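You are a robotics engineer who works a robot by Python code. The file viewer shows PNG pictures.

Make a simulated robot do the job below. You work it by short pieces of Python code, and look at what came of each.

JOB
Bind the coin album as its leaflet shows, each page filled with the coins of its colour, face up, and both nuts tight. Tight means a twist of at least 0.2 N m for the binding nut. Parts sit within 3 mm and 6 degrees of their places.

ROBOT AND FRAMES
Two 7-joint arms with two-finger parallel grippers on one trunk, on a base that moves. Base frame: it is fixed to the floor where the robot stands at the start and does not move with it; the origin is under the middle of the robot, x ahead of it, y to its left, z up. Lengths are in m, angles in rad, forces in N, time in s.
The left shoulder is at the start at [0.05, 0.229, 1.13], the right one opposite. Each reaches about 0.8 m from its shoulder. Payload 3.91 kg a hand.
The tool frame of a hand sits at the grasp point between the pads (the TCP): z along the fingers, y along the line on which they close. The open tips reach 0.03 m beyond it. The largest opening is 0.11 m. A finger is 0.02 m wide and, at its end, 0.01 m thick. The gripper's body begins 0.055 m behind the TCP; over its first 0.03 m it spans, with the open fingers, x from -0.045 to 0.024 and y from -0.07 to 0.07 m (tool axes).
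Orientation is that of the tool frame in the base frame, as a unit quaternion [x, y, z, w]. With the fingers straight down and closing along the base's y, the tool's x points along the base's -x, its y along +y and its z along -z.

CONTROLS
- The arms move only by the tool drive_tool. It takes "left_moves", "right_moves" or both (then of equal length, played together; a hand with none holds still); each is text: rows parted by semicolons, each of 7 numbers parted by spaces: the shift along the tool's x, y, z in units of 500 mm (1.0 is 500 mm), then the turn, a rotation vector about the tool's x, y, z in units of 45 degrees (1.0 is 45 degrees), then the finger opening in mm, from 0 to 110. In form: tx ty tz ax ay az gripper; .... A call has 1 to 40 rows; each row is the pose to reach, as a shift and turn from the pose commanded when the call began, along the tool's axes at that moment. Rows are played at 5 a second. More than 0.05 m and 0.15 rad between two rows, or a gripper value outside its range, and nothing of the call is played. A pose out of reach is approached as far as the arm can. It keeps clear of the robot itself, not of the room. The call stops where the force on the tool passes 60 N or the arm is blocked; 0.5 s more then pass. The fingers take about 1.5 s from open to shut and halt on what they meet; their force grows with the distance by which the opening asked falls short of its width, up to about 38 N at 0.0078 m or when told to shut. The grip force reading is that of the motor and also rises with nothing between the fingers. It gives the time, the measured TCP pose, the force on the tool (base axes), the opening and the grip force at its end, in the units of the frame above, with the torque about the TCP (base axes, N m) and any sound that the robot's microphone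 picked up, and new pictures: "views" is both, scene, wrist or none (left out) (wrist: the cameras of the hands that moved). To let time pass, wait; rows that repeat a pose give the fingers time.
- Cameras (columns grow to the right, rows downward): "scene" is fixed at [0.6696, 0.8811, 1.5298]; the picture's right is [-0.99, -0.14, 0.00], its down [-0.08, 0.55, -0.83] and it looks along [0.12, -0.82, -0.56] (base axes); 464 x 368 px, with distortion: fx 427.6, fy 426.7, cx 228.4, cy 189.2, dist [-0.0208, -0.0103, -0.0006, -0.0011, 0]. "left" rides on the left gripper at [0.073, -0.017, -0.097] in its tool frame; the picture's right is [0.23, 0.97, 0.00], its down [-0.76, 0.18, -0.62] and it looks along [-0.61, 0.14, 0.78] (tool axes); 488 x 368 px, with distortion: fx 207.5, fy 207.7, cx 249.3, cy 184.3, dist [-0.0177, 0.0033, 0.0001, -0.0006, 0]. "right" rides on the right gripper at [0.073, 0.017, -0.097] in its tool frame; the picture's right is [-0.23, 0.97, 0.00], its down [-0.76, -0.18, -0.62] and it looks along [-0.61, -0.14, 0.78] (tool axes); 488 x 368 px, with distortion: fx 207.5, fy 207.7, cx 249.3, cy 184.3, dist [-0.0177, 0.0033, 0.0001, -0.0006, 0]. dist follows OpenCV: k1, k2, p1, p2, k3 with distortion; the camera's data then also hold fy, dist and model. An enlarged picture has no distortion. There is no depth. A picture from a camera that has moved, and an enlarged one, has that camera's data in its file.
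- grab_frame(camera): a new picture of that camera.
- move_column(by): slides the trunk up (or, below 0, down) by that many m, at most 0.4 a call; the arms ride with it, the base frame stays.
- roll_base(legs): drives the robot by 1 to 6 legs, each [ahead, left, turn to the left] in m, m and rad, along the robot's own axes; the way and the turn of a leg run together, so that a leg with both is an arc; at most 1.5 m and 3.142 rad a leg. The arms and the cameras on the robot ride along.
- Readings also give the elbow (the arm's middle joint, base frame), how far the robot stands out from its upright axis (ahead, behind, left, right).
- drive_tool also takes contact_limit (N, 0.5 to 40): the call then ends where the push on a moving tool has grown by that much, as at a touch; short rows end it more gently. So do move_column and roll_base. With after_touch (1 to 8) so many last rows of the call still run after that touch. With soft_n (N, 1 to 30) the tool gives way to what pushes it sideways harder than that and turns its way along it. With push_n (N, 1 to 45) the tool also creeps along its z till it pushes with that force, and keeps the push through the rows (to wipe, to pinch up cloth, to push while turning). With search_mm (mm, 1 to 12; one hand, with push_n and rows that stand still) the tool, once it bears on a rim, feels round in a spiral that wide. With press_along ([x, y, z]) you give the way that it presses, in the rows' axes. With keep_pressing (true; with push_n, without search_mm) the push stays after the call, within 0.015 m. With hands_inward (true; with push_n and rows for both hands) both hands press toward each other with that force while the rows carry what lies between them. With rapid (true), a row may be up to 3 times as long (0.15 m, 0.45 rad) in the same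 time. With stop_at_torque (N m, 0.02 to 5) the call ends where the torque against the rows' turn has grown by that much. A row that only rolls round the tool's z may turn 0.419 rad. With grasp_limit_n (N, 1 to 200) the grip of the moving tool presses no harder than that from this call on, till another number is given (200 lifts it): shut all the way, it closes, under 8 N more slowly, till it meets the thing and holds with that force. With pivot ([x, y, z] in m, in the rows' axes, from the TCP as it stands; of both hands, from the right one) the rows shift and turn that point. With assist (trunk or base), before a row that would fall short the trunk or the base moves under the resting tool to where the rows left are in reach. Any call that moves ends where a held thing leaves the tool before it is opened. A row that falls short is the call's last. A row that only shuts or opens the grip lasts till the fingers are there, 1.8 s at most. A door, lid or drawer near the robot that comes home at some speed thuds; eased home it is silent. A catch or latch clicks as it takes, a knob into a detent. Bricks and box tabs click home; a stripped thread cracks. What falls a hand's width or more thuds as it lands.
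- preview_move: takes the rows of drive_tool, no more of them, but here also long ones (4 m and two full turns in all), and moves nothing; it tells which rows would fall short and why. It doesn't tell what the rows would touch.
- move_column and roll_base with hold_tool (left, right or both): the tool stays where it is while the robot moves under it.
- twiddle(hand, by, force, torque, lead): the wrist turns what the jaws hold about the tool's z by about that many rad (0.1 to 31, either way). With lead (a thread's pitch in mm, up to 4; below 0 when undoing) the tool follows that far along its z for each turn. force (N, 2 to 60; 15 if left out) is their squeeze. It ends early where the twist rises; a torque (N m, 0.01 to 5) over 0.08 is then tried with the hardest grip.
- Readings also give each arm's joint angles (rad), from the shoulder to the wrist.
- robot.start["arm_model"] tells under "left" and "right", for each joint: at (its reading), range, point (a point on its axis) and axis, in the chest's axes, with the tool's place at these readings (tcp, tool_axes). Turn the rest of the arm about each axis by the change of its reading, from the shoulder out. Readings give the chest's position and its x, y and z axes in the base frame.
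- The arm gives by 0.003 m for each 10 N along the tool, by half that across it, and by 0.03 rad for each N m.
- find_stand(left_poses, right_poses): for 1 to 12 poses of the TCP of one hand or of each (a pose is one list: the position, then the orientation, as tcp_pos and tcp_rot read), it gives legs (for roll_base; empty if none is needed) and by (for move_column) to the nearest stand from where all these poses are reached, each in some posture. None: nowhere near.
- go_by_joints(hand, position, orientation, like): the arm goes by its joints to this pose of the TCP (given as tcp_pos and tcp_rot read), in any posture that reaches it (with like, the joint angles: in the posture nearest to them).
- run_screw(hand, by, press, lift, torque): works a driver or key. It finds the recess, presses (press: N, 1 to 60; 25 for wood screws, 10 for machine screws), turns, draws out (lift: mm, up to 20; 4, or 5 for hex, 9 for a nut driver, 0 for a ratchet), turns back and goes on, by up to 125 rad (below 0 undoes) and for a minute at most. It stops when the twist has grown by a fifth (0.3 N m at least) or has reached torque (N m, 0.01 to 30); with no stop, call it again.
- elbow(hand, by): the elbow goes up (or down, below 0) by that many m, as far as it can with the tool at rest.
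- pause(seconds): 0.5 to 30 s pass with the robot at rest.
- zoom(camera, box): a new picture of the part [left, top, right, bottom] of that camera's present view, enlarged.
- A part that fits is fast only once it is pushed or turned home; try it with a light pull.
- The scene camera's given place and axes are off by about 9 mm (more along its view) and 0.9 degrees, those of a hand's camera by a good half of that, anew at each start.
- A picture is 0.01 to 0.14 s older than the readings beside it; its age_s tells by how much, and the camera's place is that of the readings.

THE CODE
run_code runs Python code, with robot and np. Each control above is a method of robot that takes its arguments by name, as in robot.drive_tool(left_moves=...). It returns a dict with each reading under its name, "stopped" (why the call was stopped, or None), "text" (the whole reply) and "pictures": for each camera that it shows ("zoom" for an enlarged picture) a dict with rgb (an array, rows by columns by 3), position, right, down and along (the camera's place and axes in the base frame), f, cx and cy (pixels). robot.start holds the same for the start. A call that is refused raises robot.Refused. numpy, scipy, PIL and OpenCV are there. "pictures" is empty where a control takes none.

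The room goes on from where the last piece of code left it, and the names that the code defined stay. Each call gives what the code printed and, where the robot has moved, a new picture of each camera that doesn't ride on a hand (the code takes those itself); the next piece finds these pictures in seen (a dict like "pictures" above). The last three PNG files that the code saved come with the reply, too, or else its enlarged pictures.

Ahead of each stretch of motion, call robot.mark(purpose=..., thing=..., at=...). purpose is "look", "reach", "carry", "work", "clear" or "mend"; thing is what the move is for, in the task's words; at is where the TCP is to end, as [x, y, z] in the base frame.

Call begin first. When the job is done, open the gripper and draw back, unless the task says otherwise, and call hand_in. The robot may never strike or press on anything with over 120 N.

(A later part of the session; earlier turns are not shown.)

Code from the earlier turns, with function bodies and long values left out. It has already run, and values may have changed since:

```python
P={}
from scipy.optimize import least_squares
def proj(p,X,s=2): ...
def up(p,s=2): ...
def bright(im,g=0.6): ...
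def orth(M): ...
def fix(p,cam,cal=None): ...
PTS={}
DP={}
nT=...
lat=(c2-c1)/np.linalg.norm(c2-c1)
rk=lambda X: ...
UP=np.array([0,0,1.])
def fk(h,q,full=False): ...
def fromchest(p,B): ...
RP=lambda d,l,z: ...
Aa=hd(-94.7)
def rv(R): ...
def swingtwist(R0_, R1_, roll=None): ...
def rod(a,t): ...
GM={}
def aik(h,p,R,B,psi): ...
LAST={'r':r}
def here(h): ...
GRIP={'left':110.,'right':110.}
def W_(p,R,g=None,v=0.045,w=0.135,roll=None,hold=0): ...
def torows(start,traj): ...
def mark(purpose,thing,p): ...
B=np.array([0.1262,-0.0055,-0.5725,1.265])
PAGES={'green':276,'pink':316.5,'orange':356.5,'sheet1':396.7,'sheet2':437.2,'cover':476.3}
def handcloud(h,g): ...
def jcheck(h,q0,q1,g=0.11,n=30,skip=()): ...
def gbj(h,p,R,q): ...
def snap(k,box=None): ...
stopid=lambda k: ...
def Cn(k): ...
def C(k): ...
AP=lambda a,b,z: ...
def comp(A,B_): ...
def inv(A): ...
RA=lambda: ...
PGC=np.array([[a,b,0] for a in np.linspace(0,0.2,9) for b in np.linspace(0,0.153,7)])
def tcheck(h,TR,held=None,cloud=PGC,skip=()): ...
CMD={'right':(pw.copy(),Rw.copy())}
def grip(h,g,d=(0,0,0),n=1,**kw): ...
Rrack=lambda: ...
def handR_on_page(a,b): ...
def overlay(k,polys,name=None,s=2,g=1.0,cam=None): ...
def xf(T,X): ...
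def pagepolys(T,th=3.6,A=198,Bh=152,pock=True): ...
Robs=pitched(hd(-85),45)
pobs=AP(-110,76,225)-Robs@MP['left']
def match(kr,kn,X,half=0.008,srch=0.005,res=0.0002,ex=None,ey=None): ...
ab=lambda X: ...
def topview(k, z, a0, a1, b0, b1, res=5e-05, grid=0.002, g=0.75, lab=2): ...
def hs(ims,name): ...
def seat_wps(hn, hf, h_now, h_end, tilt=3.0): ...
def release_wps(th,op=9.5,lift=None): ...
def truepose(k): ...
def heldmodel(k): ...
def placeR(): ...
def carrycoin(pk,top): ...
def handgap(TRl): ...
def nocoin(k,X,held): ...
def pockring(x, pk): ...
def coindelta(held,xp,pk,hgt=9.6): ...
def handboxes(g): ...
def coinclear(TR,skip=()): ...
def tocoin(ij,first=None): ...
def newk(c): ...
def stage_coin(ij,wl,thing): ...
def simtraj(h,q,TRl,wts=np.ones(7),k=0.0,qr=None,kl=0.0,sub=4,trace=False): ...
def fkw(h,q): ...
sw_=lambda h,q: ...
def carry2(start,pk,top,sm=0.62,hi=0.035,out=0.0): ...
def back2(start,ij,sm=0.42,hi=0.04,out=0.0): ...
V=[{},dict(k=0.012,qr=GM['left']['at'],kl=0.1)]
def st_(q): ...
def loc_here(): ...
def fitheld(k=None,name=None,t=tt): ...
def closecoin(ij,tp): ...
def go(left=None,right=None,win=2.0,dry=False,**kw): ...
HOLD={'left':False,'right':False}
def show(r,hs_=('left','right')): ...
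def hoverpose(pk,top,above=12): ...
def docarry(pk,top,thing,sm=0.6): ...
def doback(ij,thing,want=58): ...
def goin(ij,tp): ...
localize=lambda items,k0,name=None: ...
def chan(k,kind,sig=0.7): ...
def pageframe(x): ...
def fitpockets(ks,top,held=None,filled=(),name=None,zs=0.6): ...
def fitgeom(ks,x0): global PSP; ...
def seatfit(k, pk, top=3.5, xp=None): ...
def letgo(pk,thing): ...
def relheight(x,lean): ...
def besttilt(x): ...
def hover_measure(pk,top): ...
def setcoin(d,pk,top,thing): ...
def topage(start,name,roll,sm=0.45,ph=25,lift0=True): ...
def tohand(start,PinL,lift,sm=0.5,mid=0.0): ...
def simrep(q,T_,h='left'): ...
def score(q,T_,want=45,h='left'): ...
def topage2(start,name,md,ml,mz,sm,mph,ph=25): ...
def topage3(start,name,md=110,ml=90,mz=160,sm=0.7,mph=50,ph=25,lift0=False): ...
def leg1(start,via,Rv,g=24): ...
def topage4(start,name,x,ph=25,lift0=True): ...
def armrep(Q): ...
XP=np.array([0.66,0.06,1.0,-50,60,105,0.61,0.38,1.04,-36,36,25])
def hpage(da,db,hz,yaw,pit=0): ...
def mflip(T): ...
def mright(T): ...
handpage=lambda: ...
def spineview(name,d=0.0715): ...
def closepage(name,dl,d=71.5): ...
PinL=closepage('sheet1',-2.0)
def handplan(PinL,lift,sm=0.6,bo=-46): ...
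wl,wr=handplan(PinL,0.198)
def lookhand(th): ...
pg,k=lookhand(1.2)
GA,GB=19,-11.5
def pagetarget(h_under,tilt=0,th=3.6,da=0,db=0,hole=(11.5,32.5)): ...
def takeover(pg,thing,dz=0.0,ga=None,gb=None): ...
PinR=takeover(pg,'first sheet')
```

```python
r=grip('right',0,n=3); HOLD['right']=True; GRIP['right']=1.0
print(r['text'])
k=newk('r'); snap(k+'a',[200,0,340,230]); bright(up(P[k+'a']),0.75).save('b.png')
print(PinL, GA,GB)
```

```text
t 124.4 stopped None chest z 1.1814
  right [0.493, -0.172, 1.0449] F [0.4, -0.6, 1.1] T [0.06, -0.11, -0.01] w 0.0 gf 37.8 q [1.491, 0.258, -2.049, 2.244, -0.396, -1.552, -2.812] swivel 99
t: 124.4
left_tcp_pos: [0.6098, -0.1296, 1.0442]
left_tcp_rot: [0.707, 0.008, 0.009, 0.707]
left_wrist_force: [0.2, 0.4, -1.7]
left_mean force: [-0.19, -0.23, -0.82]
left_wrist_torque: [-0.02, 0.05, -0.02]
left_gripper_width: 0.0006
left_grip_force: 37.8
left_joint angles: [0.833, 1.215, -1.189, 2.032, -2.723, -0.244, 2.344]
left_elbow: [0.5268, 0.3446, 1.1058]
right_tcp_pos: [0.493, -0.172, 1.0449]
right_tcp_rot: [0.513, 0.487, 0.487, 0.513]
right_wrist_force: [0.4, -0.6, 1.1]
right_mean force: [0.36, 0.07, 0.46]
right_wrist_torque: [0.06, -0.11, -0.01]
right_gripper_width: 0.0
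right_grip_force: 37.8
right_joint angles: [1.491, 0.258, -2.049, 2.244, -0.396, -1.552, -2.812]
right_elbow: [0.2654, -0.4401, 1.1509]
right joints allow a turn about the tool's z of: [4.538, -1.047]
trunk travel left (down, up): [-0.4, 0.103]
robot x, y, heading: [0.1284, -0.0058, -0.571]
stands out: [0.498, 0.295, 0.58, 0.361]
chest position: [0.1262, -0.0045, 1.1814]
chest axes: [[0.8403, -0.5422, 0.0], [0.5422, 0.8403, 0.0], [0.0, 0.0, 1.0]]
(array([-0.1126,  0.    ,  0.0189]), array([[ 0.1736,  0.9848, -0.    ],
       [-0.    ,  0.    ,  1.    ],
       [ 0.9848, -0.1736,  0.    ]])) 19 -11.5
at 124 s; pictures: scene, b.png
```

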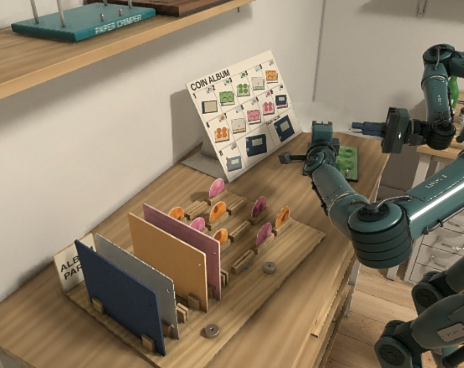

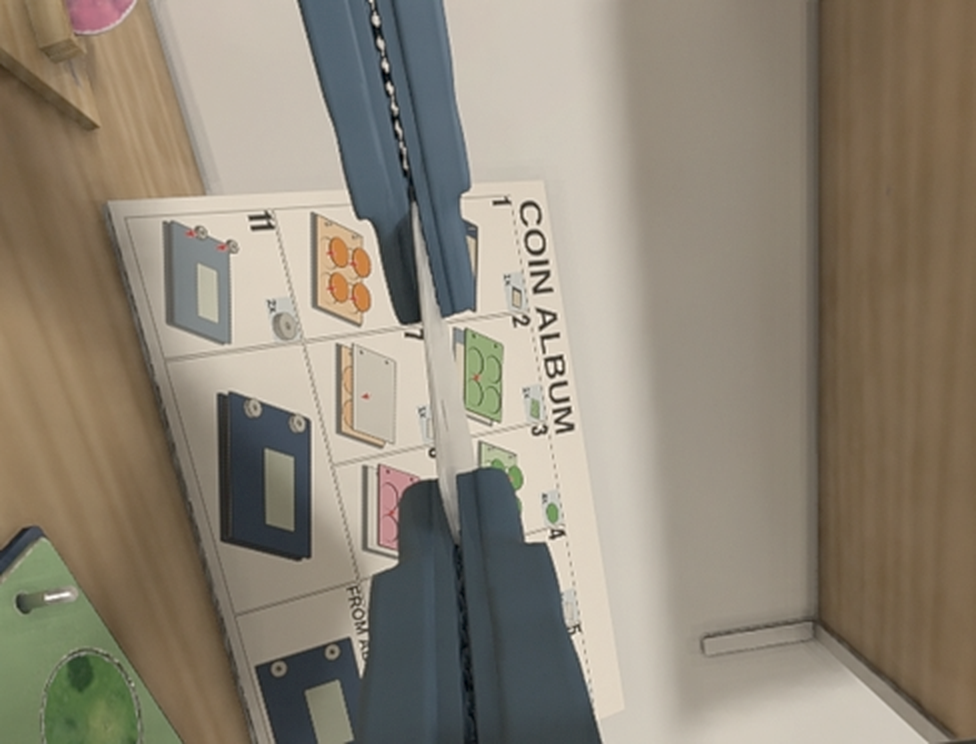

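```python
print(ab(pobs).round(0),ab(CMD['left'][0]).round(0),ab(CMD['right'][0]).round(0))
def placeplan(th,hov=32,hole=(11.5,32.5),out=0.047,mid=0.5,verbose=True):
    p0,R0_=CMD['left']; p1=p0-R0_[:,2]*out
    f,sw,tw=swingtwist(R0_,Robs,None)
    m=p1+(pobs-p1)*0.35-Aa*0.01
    wl=[W_(p0,R0_,26,hold=2),W_(p1,R0_,26,v=0.022),W_(m,f(mid),45),W_(pobs,Robs,69)]
    hv=comp(pagetarget(hov,th=th,hole=hole),inv(PinR)); q0,Q0=CMD['right']
    wr=[W_(q0,Q0,hold=4.5),W_(hv[0]+UP*0.05-nT*0.003,hv[1],v=0.022),W_(*hv,v=0.012)]
    TR=go(left=wl,right=wr,dry=True); tcheck('left',TR['left']); tcheck('right',TR['right'],PinR)
    simrep(LAST['r']['left_joint angles'],TR['left']); simrep(LAST['r']['right_joint angles'],TR['right'],'right')
    print('page-left',[round(float(np.min(np.linalg.norm(xf(comp(b[:2],PinR),PGC)[:,None]-(a[0]+handcloud('left',a[2]/1000)@a[1].T)[None],axis=2)))*1000) for a,b in zip(TR['left'],TR['right'])])
    print('hand-hand',[round(float(np.min(np.linalg.norm((b[0]+handcloud('right',0.002)@b[1].T)[:,None]-(a[0]+handcloud('left',a[2]/1000)@a[1].T)[None],axis=2)))*1000) for a,b in zip(TR['left'],TR['right'])])
    print('L',[ (ab(a[0]).round(0).tolist(),round(a[2])) for a in TR['left']][:8]); print('R',[ab(a[0]).round(0).tolist() for a in TR['right']][:8])
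    return wl,wr
wl,wr=placeplan(1.2)
```

```text
[-90.  63. 104.] [-85. 124. 180.] [-34.   7. 180.]
19 rows; every row is in reach
left hand (0.063, (0, 0), 5) wrist (0.078, (0, 0), 3)
right hand (0.008, 'table', 17) wrist (0.051, 'table', 18)
  held [(128, 'leaflet'), (128, 'leaflet'), (128, 'leaflet'), (128, 'leaflet'), (128, 'leaflet'), (128, 'leaflet'), (126, 'leaflet'), (122, 'leaflet'), (118, 'leaflet'), (115, 'leaflet'), (112, 'leaflet'), (101, 'table'), (88, 'table'), (77, 'table'), (67, 'table'), (57, 'table'), (48, 'table'), (41, 'table'), (38, 'table')]
    swivel 125 marg 0.00(j3) q2max 1.40 q6min 0.01 [ 2.22  0.8  -2.57  2.27 -2.74  0.23  1.38]
    swivel 123 marg 0.00(j3) q2max 1.40 q6min 0.01 [ 2.17  0.85 -2.57  2.26 -2.54  0.26  1.14]
    swivel 95 marg 0.19(j7) q2max 0.26 q6min 1.55 [ 1.16  0.22 -2.25  1.94 -0.63 -1.77 -2.65]
    swivel 92 marg 0.20(j7) q2max 0.26 q6min 1.55 [ 1.12  0.25 -2.21  1.94 -0.66 -1.74 -2.69]
page-left [4, 8, 12, 13, 14, 19, 27, 37, 51, 67, 84, 95, 100, 97, 93, 89, 85, 82, 81]
hand-hand [83, 83, 83, 87, 92, 92, 91, 94, 99, 106, 113, 115, 109, 102, 95, 91, 87, 86, 85]
L [([-85.0, 124.0, 180.0], 5), ([-85.0, 124.0, 180.0], 14), ([-91.0, 124.0, 180.0], 23), ([-107.0, 122.0, 180.0], 26), ([-124.0, 120.0, 179.0], 27), ([-131.0, 117.0, 176.0], 29), ([-130.0, 114.0, 172.0], 31), ([-130.0, 111.0, 168.0], 34)]
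R [[-34.0, 7.0, 180.0], [-34.0, 7.0, 180.0], [-34.0, 7.0, 180.0], [-34.0, 7.0, 180.0], [-34.0, 7.0, 180.0], [-33.0, 7.0, 179.0], [-29.0, 5.0, 171.0], [-22.0, 2.0, 158.0]]
at 124 s; pictures: scene
```

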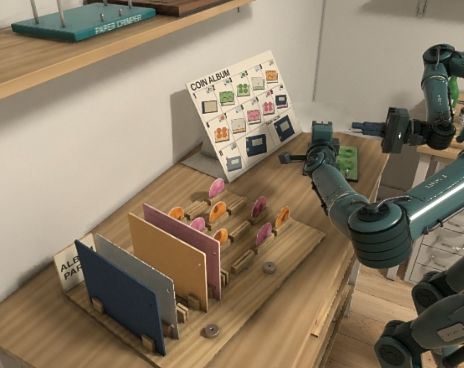

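```python
print(GM['left']['rg'])
for psi in (45,58,70,85,100,115):
    s=aik('left',pobs,Robs,B,psi); print(psi,[None if q is None else np.round(q,2).tolist() for q in s])
p1=CMD['left'][0]-CMD['left'][1][:,2]*0.047
for psi in (58,70,85,100,115):
    s=aik('left',p1,CMD['left'][1],B,psi); print('ret',psi,[None if q is None else np.round(q,2).tolist() for q in s])
print(V); print(XP)
```

```text
[[-1.1519  2.9671]
 [-0.4014  2.5656]
 [-2.5656  2.5656]
 [ 0.0349  2.5133]
 [-2.8623  2.8623]
 [-2.0071  2.0071]
 [-3.002   3.002 ]]
45 [[0.33, 0.69, -0.38, 2.26, -2.15, 1.34, -0.08], [0.33, 0.69, -0.38, 2.26, 0.99, -1.34, 3.06]]
58 [[0.46, 0.87, -0.58, 2.26, -2.1, 1.16, 0.04], [0.46, 0.87, -0.58, 2.26, 1.05, -1.16, -3.1]]
70 [[0.67, 1.02, -0.84, 2.26, -2.06, 0.99, 0.14], [0.67, 1.02, -0.84, 2.26, 1.08, -0.99, -3.0]]
85 [[1.1, 1.13, -1.34, 2.26, -2.05, 0.78, 0.29], [1.1, 1.13, -1.34, 2.26, 1.09, -0.78, -2.85]]
100 [[1.64, 1.11, -1.95, 2.26, -2.09, 0.57, 0.47], [1.64, 1.11, -1.95, 2.26, 1.05, -0.57, -2.67]]
115 [[2.02, 0.97, -2.4, 2.26, -2.25, 0.37, 0.77], [2.02, 0.97, -2.4, 2.26, 0.89, -0.37, -2.37]]
ret 58 [[0.01, 0.9, -0.1, 2.07, -1.03, 0.56, 0.45], [0.01, 0.9, -0.1, 2.07, 2.11, -0.56, -2.69]]
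ret 70 [[0.07, 1.07, -0.26, 2.07, -0.7, 0.42, 0.2], [0.07, 1.07, -0.26, 2.07, 2.44, -0.42, -2.94]]
ret 85 [[0.32, 1.27, -0.64, 2.07, -0.04, 0.34, -0.38], [0.32, 1.27, -0.64, 2.07, 3.11, -0.34, 2.76]]
ret 100 [[1.17, 1.38, -1.61, 2.07, 0.66, 0.41, -0.98], [1.17, 1.38, -1.61, 2.07, -2.49, -0.41, 2.16]]
ret 115 [[1.98, 1.26, -2.54, 2.07, 1.06, 0.59, -1.29], [1.98, 1.26, -2.54, 2.07, -2.08, -0.59, 1.85]]
[{}, {'k': 0.012, 'qr': array([ 1.8034,  0.8664, -1.2901,  1.6472, -1.3673,  2.0099, -2.2918]), 'kl': 0.1}]
[  0.66   0.06   1.   -50.    60.   105.     0.61   0.38   1.04 -36.    36.    25.  ]
at 124 s; pictures: none, as the robot has not moved
```

```python
def placeplan(th,hov=32,hole=(11.5,32.5),out=0.047):
    p0,R0_=CMD['left']; p1=p0-R0_[:,2]*out; p2=p1-R0_[:,2]*0.004-UP*0.02
    wl=[W_(p0,R0_,26,hold=2),W_(p1,R0_,26,v=0.022),W_(p2,R0_,69,hold=5)]
    hv=comp(pagetarget(hov,th=th,hole=hole),inv(PinR)); q0,Q0=CMD['right']
    wr=[W_(q0,Q0,hold=3.8),W_(hv[0]+UP*0.05-nT*0.003,hv[1],v=0.03),W_(*hv,v=0.014)]
    TR=go(left=wl,right=wr,dry=True); tcheck('left',TR['left']); tcheck('right',TR['right'],PinR)
    ql=simrep(LAST['r']['left_joint angles'],TR['left']); simrep(LAST['r']['right_joint angles'],TR['right'],'right')
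    print('page-left',[round(float(np.min(np.linalg.norm(xf(comp(b[:2],PinR),PGC)[:,None]-(a[0]+handcloud('left',a[2]/1000)@a[1].T)[None],axis=2)))*1000) for a,b in zip(TR['left'],TR['right'])])
    print('L',[ (ab(a[0]).round(0).tolist(),round(a[2])) for a in TR['left']]); print('R',[ab(a[0]).round(0).tolist() for a in TR['right']])
    return wl,wr,ql[0],hv
wl,wr,ql,hv=placeplan(1.2)
def obscheck(q0,hv,psi=75):
    q1=aik('left',pobs,Robs,B,psi)[0]; jcheck('left',np.array(q0),q1,g=0.069)
    X=np.vstack([xf(comp(hv,PinR),PGC),hv[0]+handcloud('right',0.002)@hv[1].T]); o=[]
    for s in np.linspace(0,1,11):
        p,R=fk('left',q0+(q1-q0)*s); p=fromchest(p,B)[0]; R=rod(UP,B[2])@R
        o.append((ab(p).round().tolist(),round(float(np.linalg.norm(X[:,None]-(p+handcloud('left',0.069)@R.T)[None],axis=2).min())*1000)))
    print(o); return q1
q1=obscheck(ql,hv)
```

```text
14 rows; every row is in reach
left hand (0.049, (0, 0), 13) wrist (0.064, (0, 0), 13)
right hand (0.008, 'table', 12) wrist (0.051, 'table', 13)
  held [(128, 'leaflet'), (128, 'leaflet'), (128, 'leaflet'), (128, 'leaflet'), (126, 'leaflet'), (122, 'leaflet'), (116, 'leaflet'), (111, 'leaflet'), (94, 'table'), (77, 'table'), (64, 'table'), (51, 'table'), (41, 'table'), (38, 'table')]
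    swivel 95 marg 0.13(j5) q2max 1.36 q6min 0.25 [ 0.73  1.35 -1.18  2.04 -2.67 -0.41  2.27]
    swivel 100 marg 0.17(j5) q2max 1.38 q6min 0.25 [ 1.05  1.37 -1.54  2.04 -2.49 -0.44  2.12]
    swivel 95 marg 0.19(j7) q2max 0.26 q6min 1.55 [ 1.16  0.22 -2.25  1.94 -0.63 -1.77 -2.65]
    swivel 92 marg 0.20(j7) q2max 0.26 q6min 1.55 [ 1.13  0.24 -2.22  1.94 -0.65 -1.75 -2.68]
page-left [4, 6, 10, 13, 8, 26, 59, 87, 110, 122, 127, 131, 134, 136]
L [([-85.0, 124.0, 180.0], 5), ([-85.0, 124.0, 180.0], 11), ([-86.0, 124.0, 180.0], 20), ([-93.0, 124.0, 180.0], 25), ([-108.0, 122.0, 180.0], 26), ([-123.0, 120.0, 180.0], 27), ([-131.0, 120.0, 178.0], 30), ([-133.0, 119.0, 175.0], 36), ([-133.0, 119.0, 172.0], 43), ([-134.0, 119.0, 169.0], 49), ([-134.0, 119.0, 166.0], 56), ([-135.0, 119.0, 163.0], 62), ([-135.0, 119.0, 161.0], 67), ([-136.0, 119.0, 160.0], 69)]
R [[-34.0, 7.0, 180.0], [-34.0, 7.0, 180.0], [-34.0, 7.0, 180.0], [-34.0, 7.0, 180.0], [-31.0, 6.0, 174.0], [-22.0, 2.0, 158.0], [-9.0, -4.0, 134.0], [4.0, -10.0, 110.0], [14.0, -14.0, 88.0], [18.0, -16.0, 72.0], [19.0, -15.0, 59.0], [19.0, -14.0, 46.0], [19.0, -14.0, 36.0], [19.0, -14.0, 33.0]]
left hand (0.049, (0, 0), np.float64(0.0)) arm (0.064, (0, 0), np.float64(0.0)) dev 0.039 len 0.13
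[([-136.0, 119.0, 160.0], 136), ([-124.0, 127.0, 158.0], 125), ([-114.0, 131.0, 154.0], 118), ([-105.0, 133.0, 148.0], 112), ([-98.0, 132.0, 142.0], 107), ([-92.0, 127.0, 136.0], 103), ([-88.0, 119.0, 129.0], 100), ([-86.0, 109.0, 121.0], 95), ([-85.0, 95.0, 115.0], 86), ([-86.0, 80.0, 109.0], 81), ([-90.0, 63.0, 104.0], 81)]
at 124 s; pictures: scene
```

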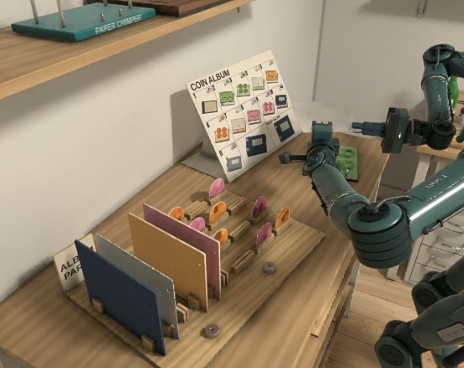

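```python
wr[0]['hold']=4.8
hv=comp(pagetarget(33,th=1.2),inv(PinR)); wr[1]['p']=hv[0]+UP*0.05-nT*0.003; wr[2]['p']=hv[0]
TR=go(left=wl,right=wr,dry=True)
print('page-left',[round(float(np.min(np.linalg.norm(xf(comp(b[:2],PinR),PGC)[:,None]-(a[0]+handcloud('left',a[2]/1000)@a[1].T)[None],axis=2)))*1000) for a,b in zip(TR['left'],TR['right'])])
mark('carry','grey sheet',hv[0])
r=go(left=wl,right=wr)
k=newk('r'); snap(k); snap(k+'a',[195,20,330,200]); bright(up(P[k+'a']),0.75).save('b.png')
q1=obscheck(np.array(r['left_joint angles']),hv)
```

```text
15 rows; every row is in reach
page-left [4, 6, 10, 12, 13, 10, 31, 58, 85, 108, 121, 126, 130, 134, 135]
t 128.6 stopped None chest z 1.1816
  left [0.6086, -0.079, 1.0257] F [-0.3, 0.0, 0.2] T [0.02, -0.05, 0.02] w 0.0687 gf 0.1 q [0.899, 1.37, -1.374, 2.047, -2.564, -0.426, 2.182] swivel 98
  right [0.468, -0.2224, 0.8969] F [-0.1, 0.1, 0.3] T [0.05, 0.05, 0.0] w 0.0 gf 38.4 q [1.171, 0.218, -2.25, 1.941, -0.609, -1.773, -2.649] swivel 95
  left rows 15, miss mm [-0.3  0.3 -0.3] deg [-0.06  0.33 -0.14]
  right rows 15, miss mm [ 1.1 -1.4  0.1] deg [ 0.02  0.47 -0.23]
left hand (0.051, (0, 0), np.float64(0.03)) arm (0.067, (0, 0), np.float64(0.0)) dev 0.037 len 0.12
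[([-136.0, 116.0, 161.0], 136), ([-123.0, 122.0, 157.0], 124), ([-113.0, 125.0, 152.0], 115), ([-103.0, 126.0, 146.0], 108), ([-96.0, 124.0, 139.0], 103), ([-90.0, 119.0, 133.0], 99), ([-86.0, 112.0, 126.0], 97), ([-84.0, 103.0, 120.0], 92), ([-84.0, 91.0, 114.0], 83), ([-86.0, 77.0, 109.0], 80), ([-90.0, 63.0, 104.0], 80)]
at 129 s; pictures: scene, b.png
```

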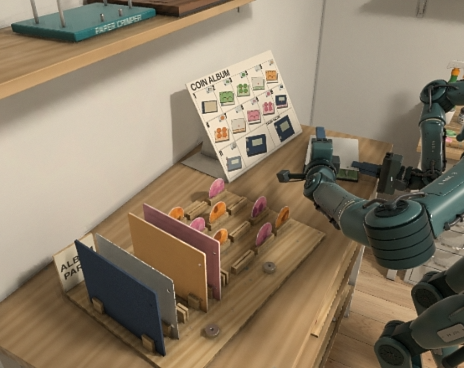

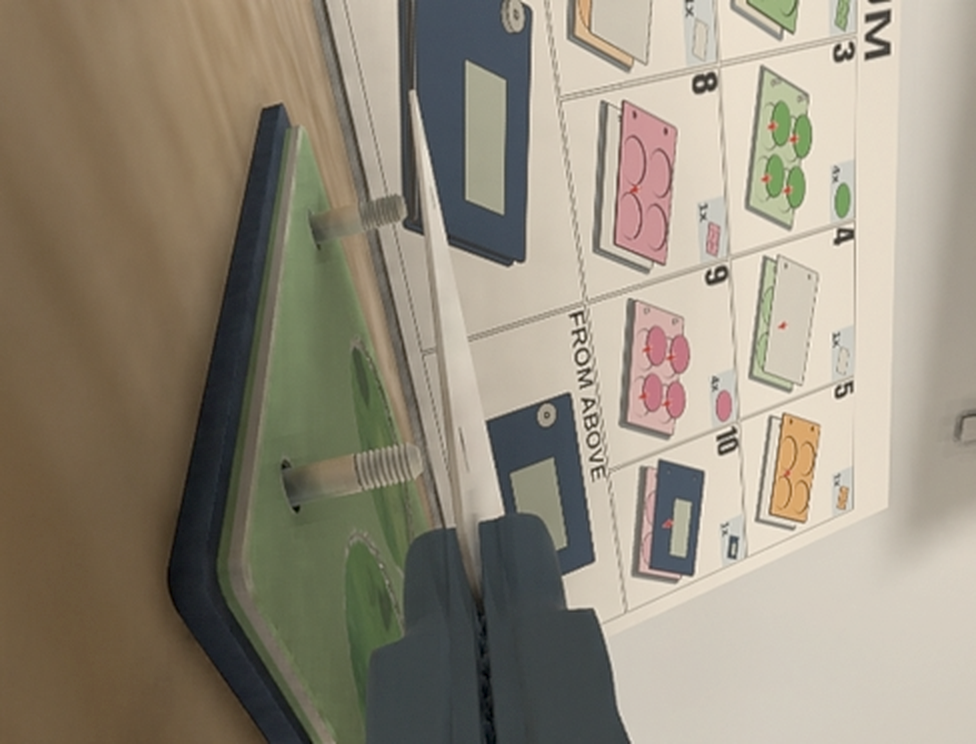

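```python
mark('look','grey sheet holes and posts',pobs)
r=gbj('left',pobs,Robs,q1); CMD['left']=(pobs,Robs)
def lookholes(ztop):
    k=newk('l'); snap(k+'a',[170,20,350,160]); snap(k+'b',[185,50,265,110]); snap(k+'c',[255,85,335,145])
    kr=newk('r'); snap(kr+'a',[195,20,330,200])
    up(P[k+'a']).save('b.png')
    return k,kr
k,kr=lookholes(34)
```

```text
t 131.3 stopped None chest z 1.1798
  left [0.5512, -0.119, 0.9683] F [-0.4, 0.7, -0.5] T [-0.01, -0.04, 0.01] w 0.0687 gf 0.1 q [0.766, 1.059, -0.96, 2.26, -2.065, 0.929, 0.187] swivel 74
  miss mm [ 1.7 -0.3 -0.8] deg [-0.26 -0.17  0.19] like [ 0.79  1.06 -0.98  2.26 -2.05  0.92  0.19]
at 131 s; pictures: scene, b.png
```

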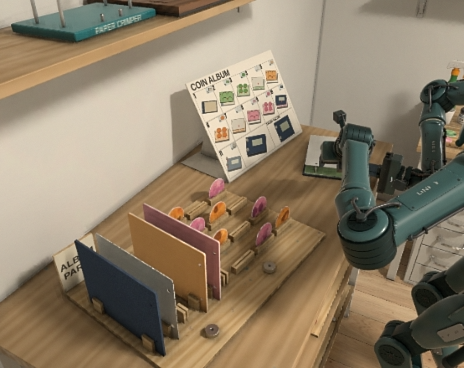

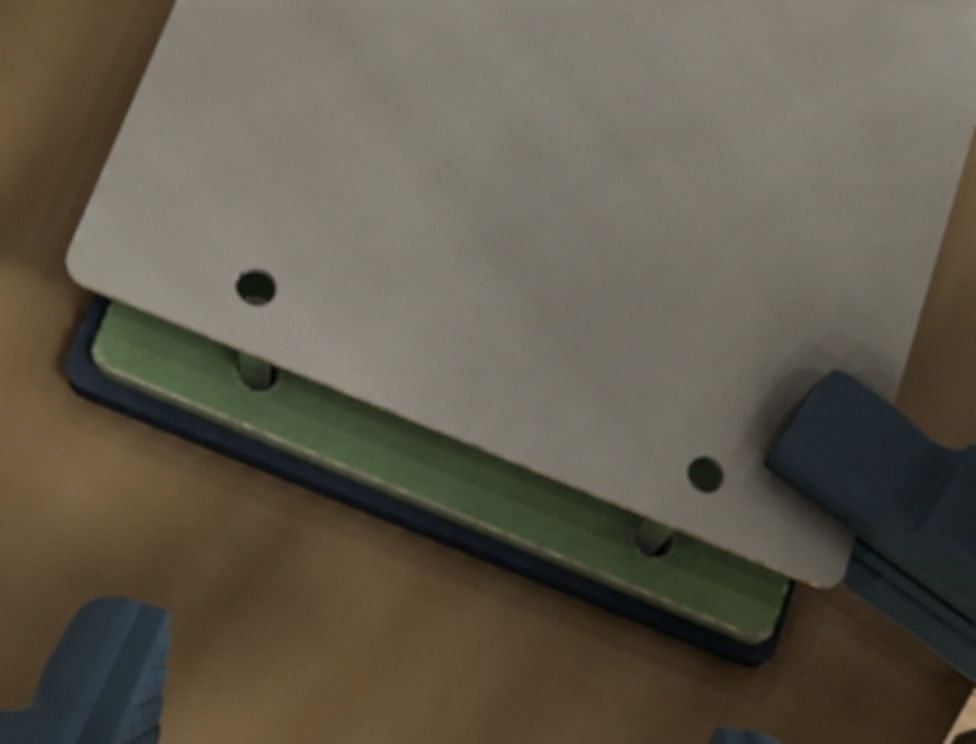

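```python
for t in ('tie_cf','tie_cn'):
    for half in (0.004,0.006):
        a_,b_,sc,d=match('l6a',k+'a',PTS[t],half=half); print(t,half,round(sc,2),(RA().T@d*1000).round(2))
pg=comp(here('right'),PinR); print('page by hand',ab(pg[0]).round(1), ab(xf(pg,np.array([[0.0115,0.0325,0.0006]]))[0]).round(1), ab(xf(pg,np.array([[0.0115,0.1225,0.0006]]))[0]).round(1))
def postpolys(z0=3.5):
    o=[]
    for t in ('post_near_top','post_far_top'):
        c=ab(PTS[t])
        for z,r_ in ((z0,3),(24,3),(25.2,2)):
            o.append((np.array([AP(c[0]+r_*np.cos(x),c[1]+r_*np.sin(x),z) for x in np.linspace(0,2*np.pi,25)]),(0,255,255)))
    return o
overlay(kr+'a',pagepolys(pg,1.2,200,155,pock=False)[:2]+postpolys(),'a.png',g=0.75)
overlay(k+'a',pagepolys(pg,1.2,200,155,pock=False)[:1]+postpolys(),'b.png',g=0.75)
hs([topview(k+'c',34,0,24,18,44),topview(k+'b',34,0,24,108,134)],'c.png')
```

```text
tie_cf 0.004 0.95 [-0.03  0.06  0.  ]
tie_cf 0.006 0.82 [-0.19  0.33  0.  ]
tie_cn 0.004 0.83 [-0.43  0.99  0.  ]
tie_cn 0.006 0.71 [-2.58  1.18  0.  ]
page by hand [ 1.3 -0.8 33.6] [12.9 31.7 33.9] [ 13.2 121.7  33.2]
at 131 s; pictures: a.png, b.png, c.png
```

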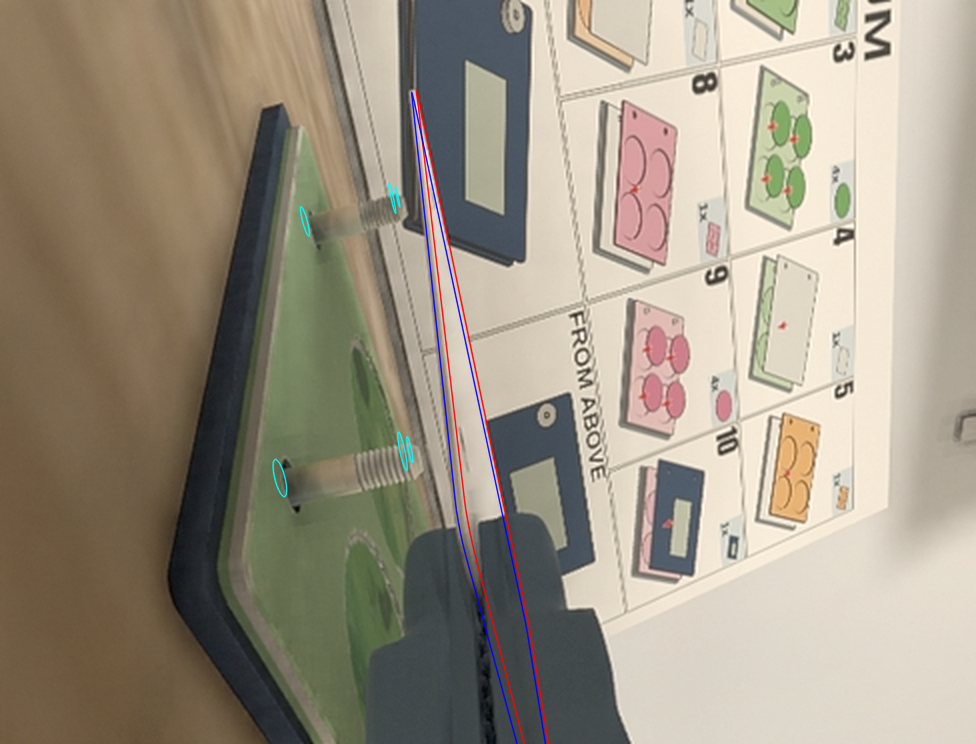

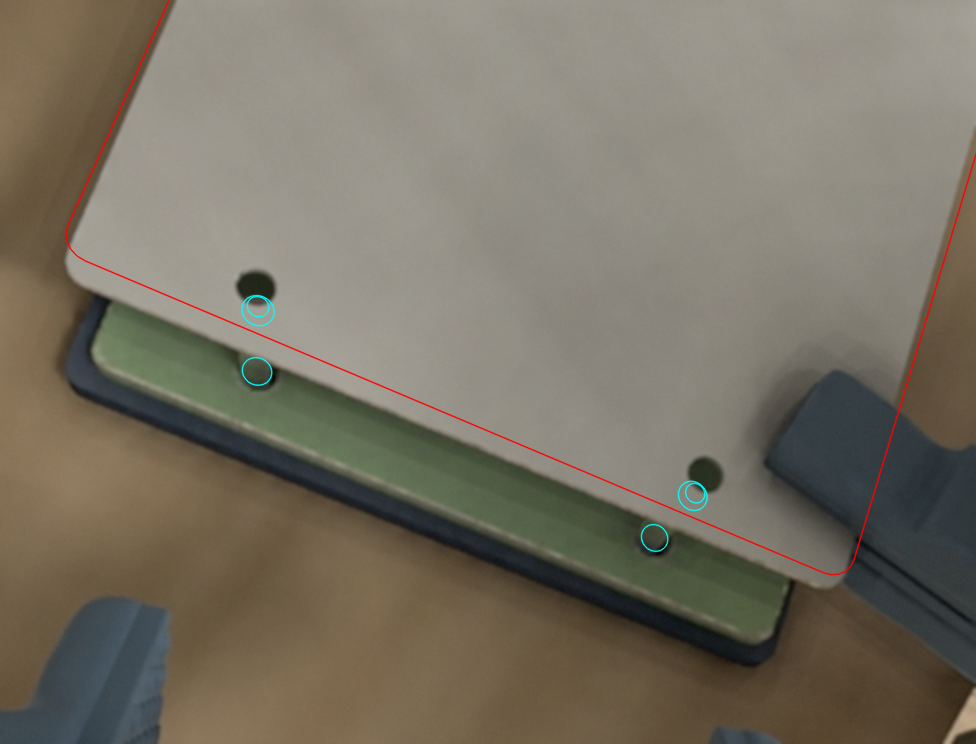

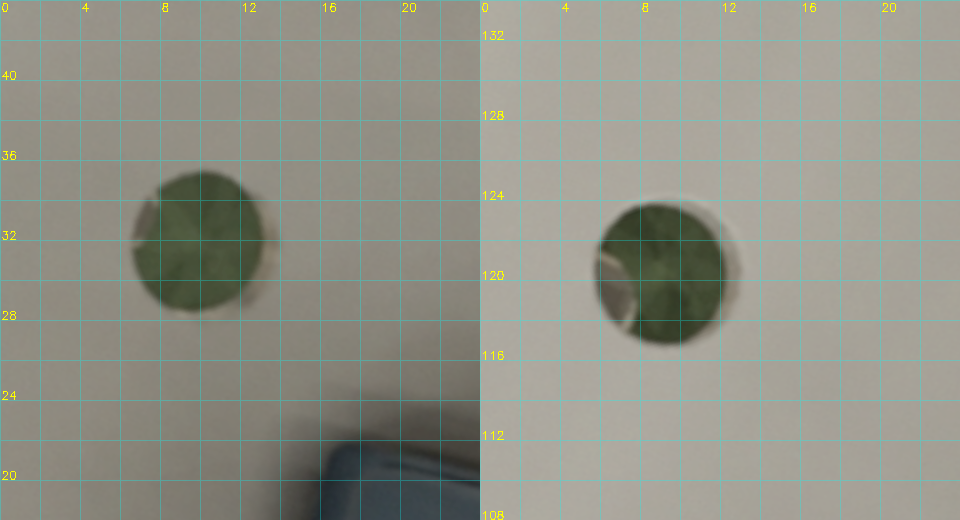

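```python
def rreg(kr,px,z0=3.5):
    # px: near tip, near foot, far tip, far foot in the doubled picture -> error of the hand's pose reading
    X=[]
    for t in ('post_near_top','post_far_top'):
        c=ab(PTS[t]); X+=[AP(c[0],c[1],25.2),AP(c[0],c[1],z0)]
    X=np.array(X); q=Cn(kr); S=np.array([0.002]*3+[0.003]*3); px=np.array(px,float); ok=~np.isnan(px[:,0])
    f=lambda y: np.r_[(proj(fix(q,None,y),X,2)-px)[ok].ravel()/1.5,y/S]
    s=least_squares(f,np.zeros(6),x_scale=S); DP[stopid(kr)]=s.x
    print('reg',(RA().T@s.x[:3]*1000).round(1),np.degrees(RA().T@s.x[3:]).round(2),'res',(s.fun[:-6]*1.5).round(1))
    pg=comp(truepose(kr),PinR); return pg
def atz(k,abz,z):
    c=ab(C(k)['position']); x=np.array(abz,float); return c+(x-c)*(z-c[2])/(x[2]-c[2])
pg=rreg(kr+'a',[(422,461),(291,485),(404,208),(316,229)])
Hh=[ab(x) for x in xf(pg,np.array([[0.0115,0.0325,0.0006],[0.0115,0.1225,0.0006]]))]; print(np.round(Hh,1), ab(C(k+'a')['position']).round())
for zn,zf in ((Hh[0][2],Hh[1][2]),(32,32),(31,31),(30,30)):
    hn=atz(k+'c',(10.3,31.85,34),zn); hf=atz(k+'b',(9.35,120.35,34),zf); print(hn.round(2),hf.round(2),np.linalg.norm(hn-hf).round(2))
print(ab(PTS['post_near_top']),ab(PTS['post_far_top']))
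im=overlay(kr+'a',pagepolys(pg,1.2,200,155,pock=False)[:2]+postpolys()+[(np.array([AP(*(atz(k+'c',(10.3,31.85,34),Hh[0][2])+[3.8*np.cos(x),3.8*np.sin(x),0])) for x in np.linspace(0,6.3,25)]),(0,255,0))],'a.png',g=0.75)
hs([topview(k+'c',3.5,0,24,18,44),topview(k+'b',3.5,0,24,108,134)],'c.png')
```

```text
reg [ 1.1 -1.6 -1.7] [ 0.01  0.06 -0.1 ] res [-1.2 -1.7  1.2  1.9  1.9 -1.6 -2.   1.3]
[[ 10.5  31.6  32.6]
 [ 10.7 121.6  31.8]] [-108.   79.  218.]
[11.17 31.5  32.65] [ 10.74 120.84  31.81] 89.34
[11.58 31.34 32.  ] [ 10.62 120.8   32.  ] 89.47
[12.22 31.08 31.  ] [ 11.25 121.02  31.  ] 89.95
[12.86 30.82 30.  ] [ 11.89 121.24  30.  ] 90.43
[11.5    30.5    25.1684] [ 11.5    120.8361  25.1219]
at 131 s; pictures: a.png, c.png
```

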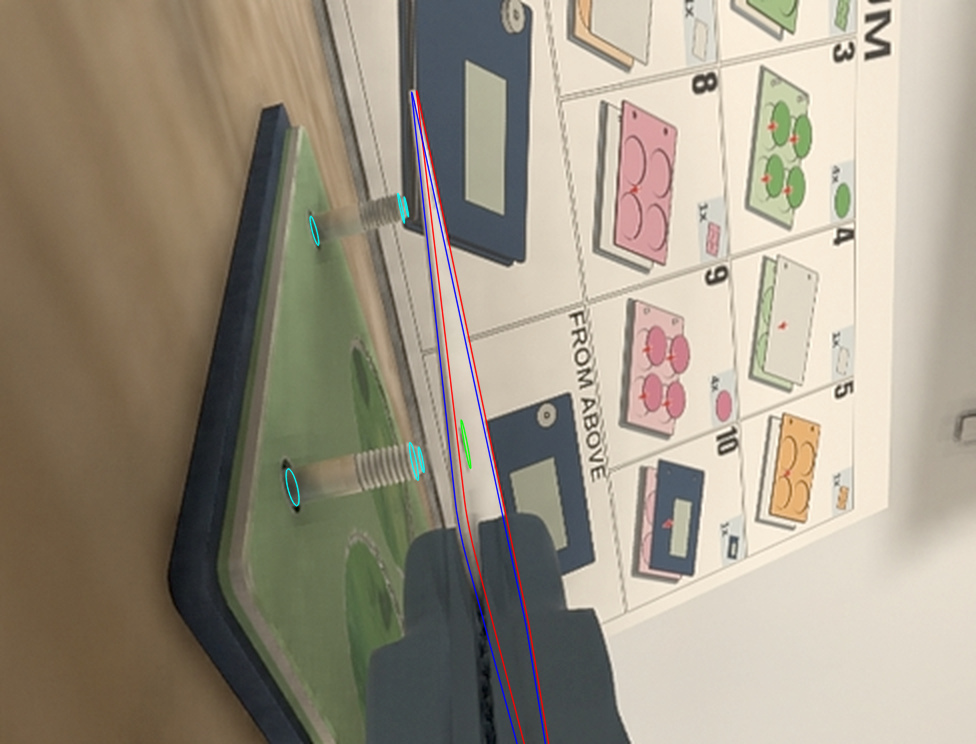

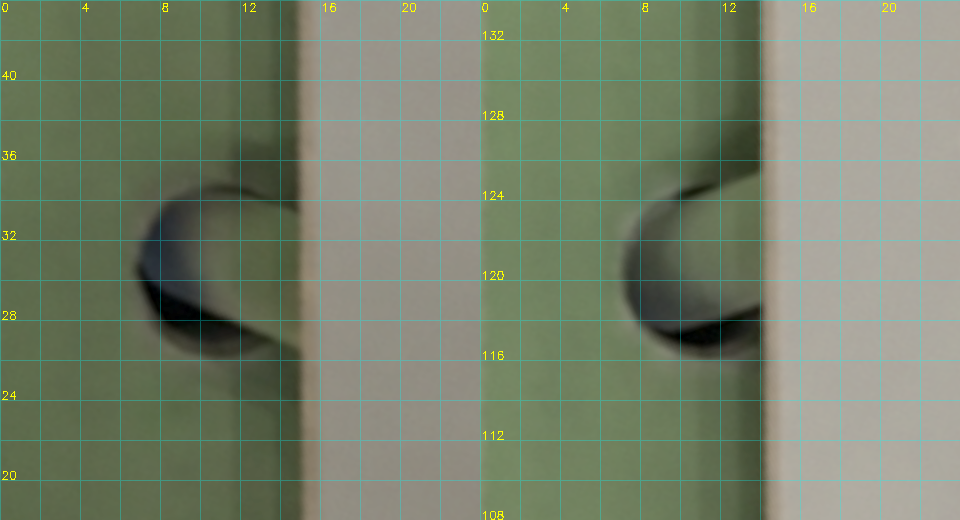

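```python
wr,T2=seat_wps((11.5,30.9),(11.0,120.7),31.4,15.5,tilt=3)
TR=go(right=wr,win=1,dry=True); tcheck('right',TR['right'])
mark('carry','grey sheet',T2[0]); r=go(right=wr,win=1,contact_limit=6)
k,kr=lookholes(16); bright(up(P[kr+'a']),0.75).save('a.png')
```

```text
corr [ 0.25 -0.13] -0.32
6 rows; every row is in reach
right hand (0.008, 'table', 0) wrist (0.049, 'table', 4)
t 132.8 stopped None chest z 1.1798
  right [0.4678, -0.2212, 0.883] F [-0.4, -0.4, -0.5] T [0.01, 0.03, -0.04] w 0.0 gf 37.8 q [1.145, 0.213, -2.243, 1.915, -0.579, -1.754, -2.642] swivel 94
  right rows 6, miss mm [0.3 0.5 0.8] deg [-0.18 -0.18 -0.44]
at 133 s; pictures: scene, b.png, a.png
```

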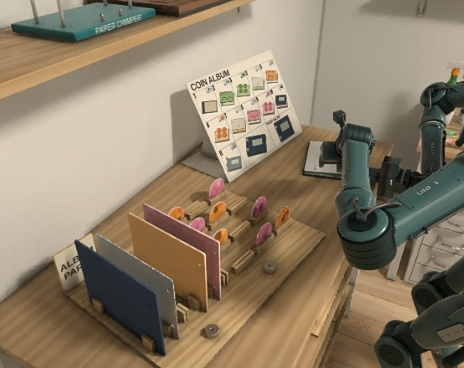

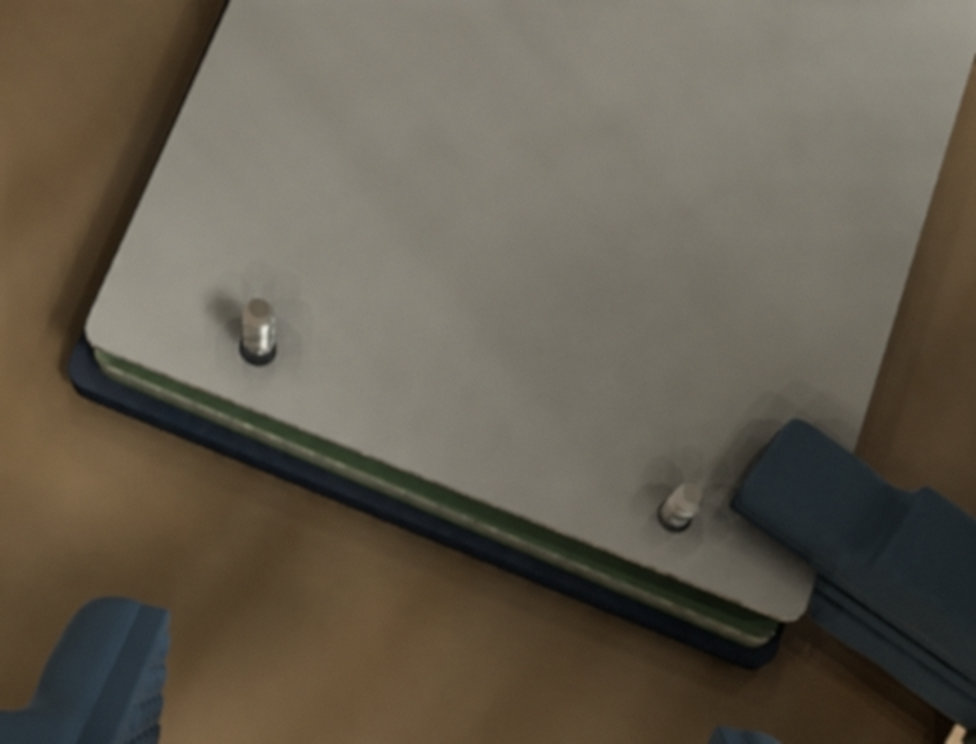

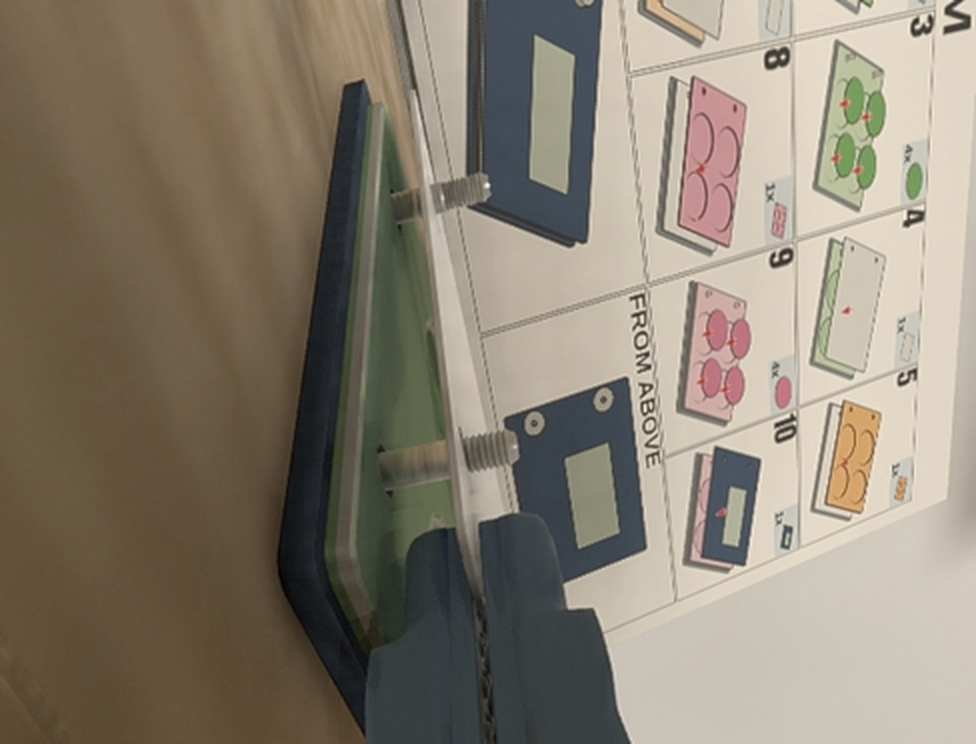

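```python
wr,p2=release_wps(1.2,op=7.2,lift=0.0025)
mark('clear','grey sheet',p2); r=go(right=wr,win=1)
k,kr=lookholes(5); bright(up(P[kr+'a']),0.75).save('a.png'); snap(k); up(P[k]).save('c.png')
```

```text
t 135.0 stopped None chest z 1.1796
  right [0.4424, -0.2139, 0.8864] F [-0.2, 0.2, -0.4] T [0.02, 0.0, -0.02] w 0.0062 gf 0.2 q [1.091, 0.246, -2.229, 1.988, -0.644, -1.801, -2.71] swivel 88
  right rows 9, miss mm [ 1.2  1.  -0.5] deg [-0.13  0.38 -0.4 ]
at 135 s; pictures: scene, b.png, a.png, c.png
```

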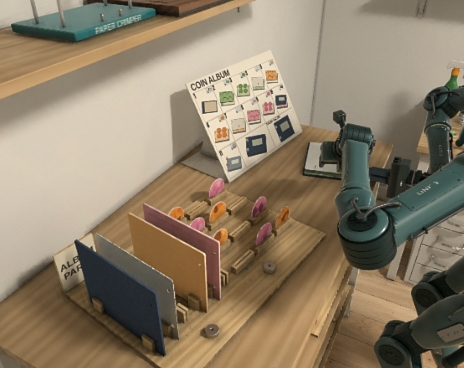

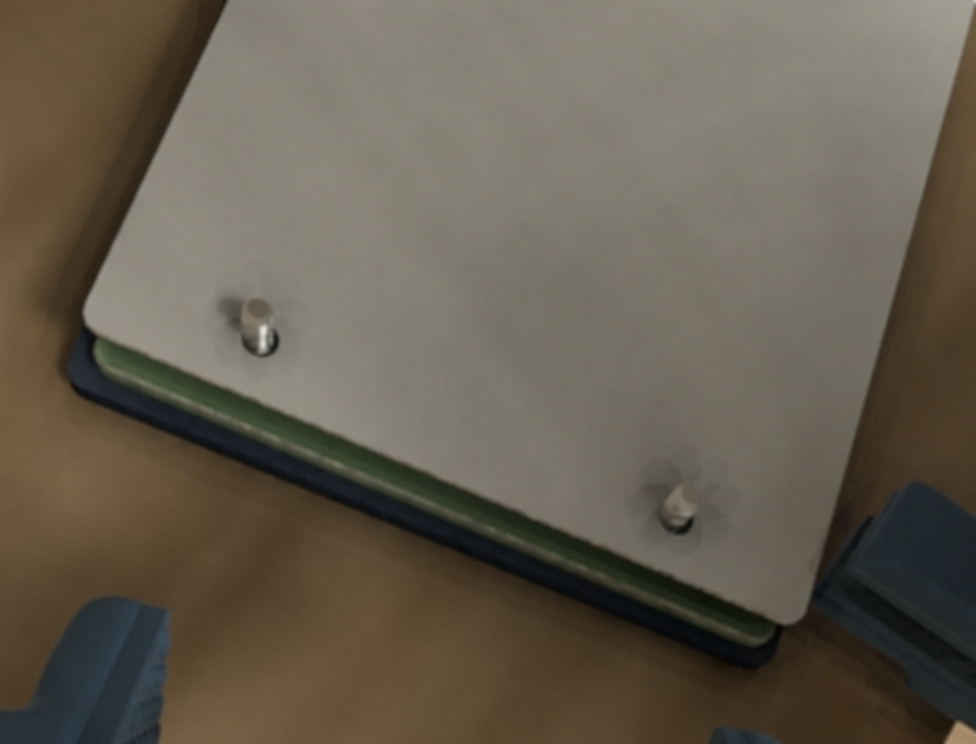

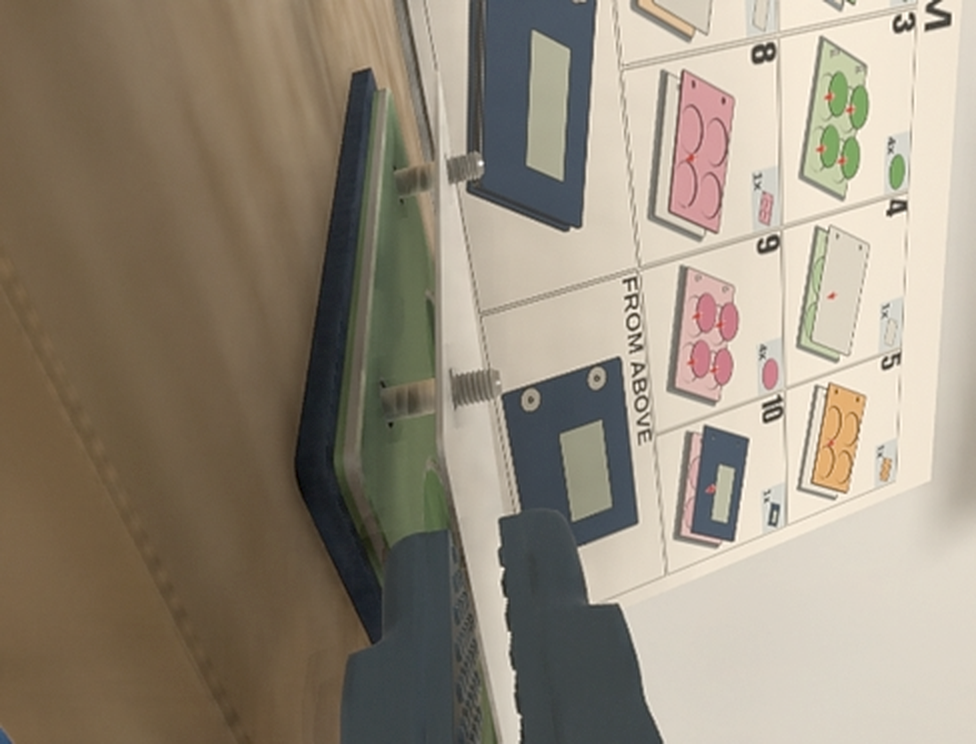

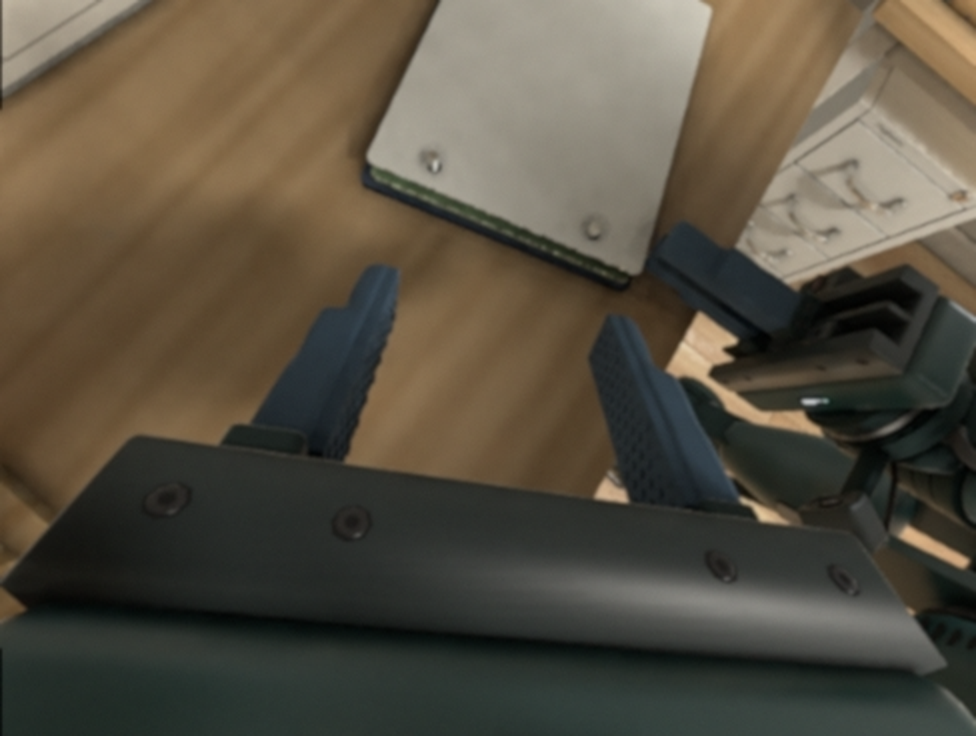

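```python
snap(k+'d',[295,90,365,150]); bright(up(P[k+'d']),0.7).save('a.png')
snap(kr+'b',[225,100,305,200]); bright(up(P[kr+'b']),0.7).save('b.png')
snap('s_sh1',[290,125,400,195]); up(P['s_sh1']).save('c.png')
print(ab(here('right')[0]).round(1), ab(here('right')[0]+here('right')[1][:,2]*0.03).round(1))
print(robot.pause(seconds=0.5)['text'] if False else '')
```

```text
[ 11.4 -37.7  21.8] [19.  -8.7 20.1]
at 135 s; pictures: a.png, b.png, c.png
```

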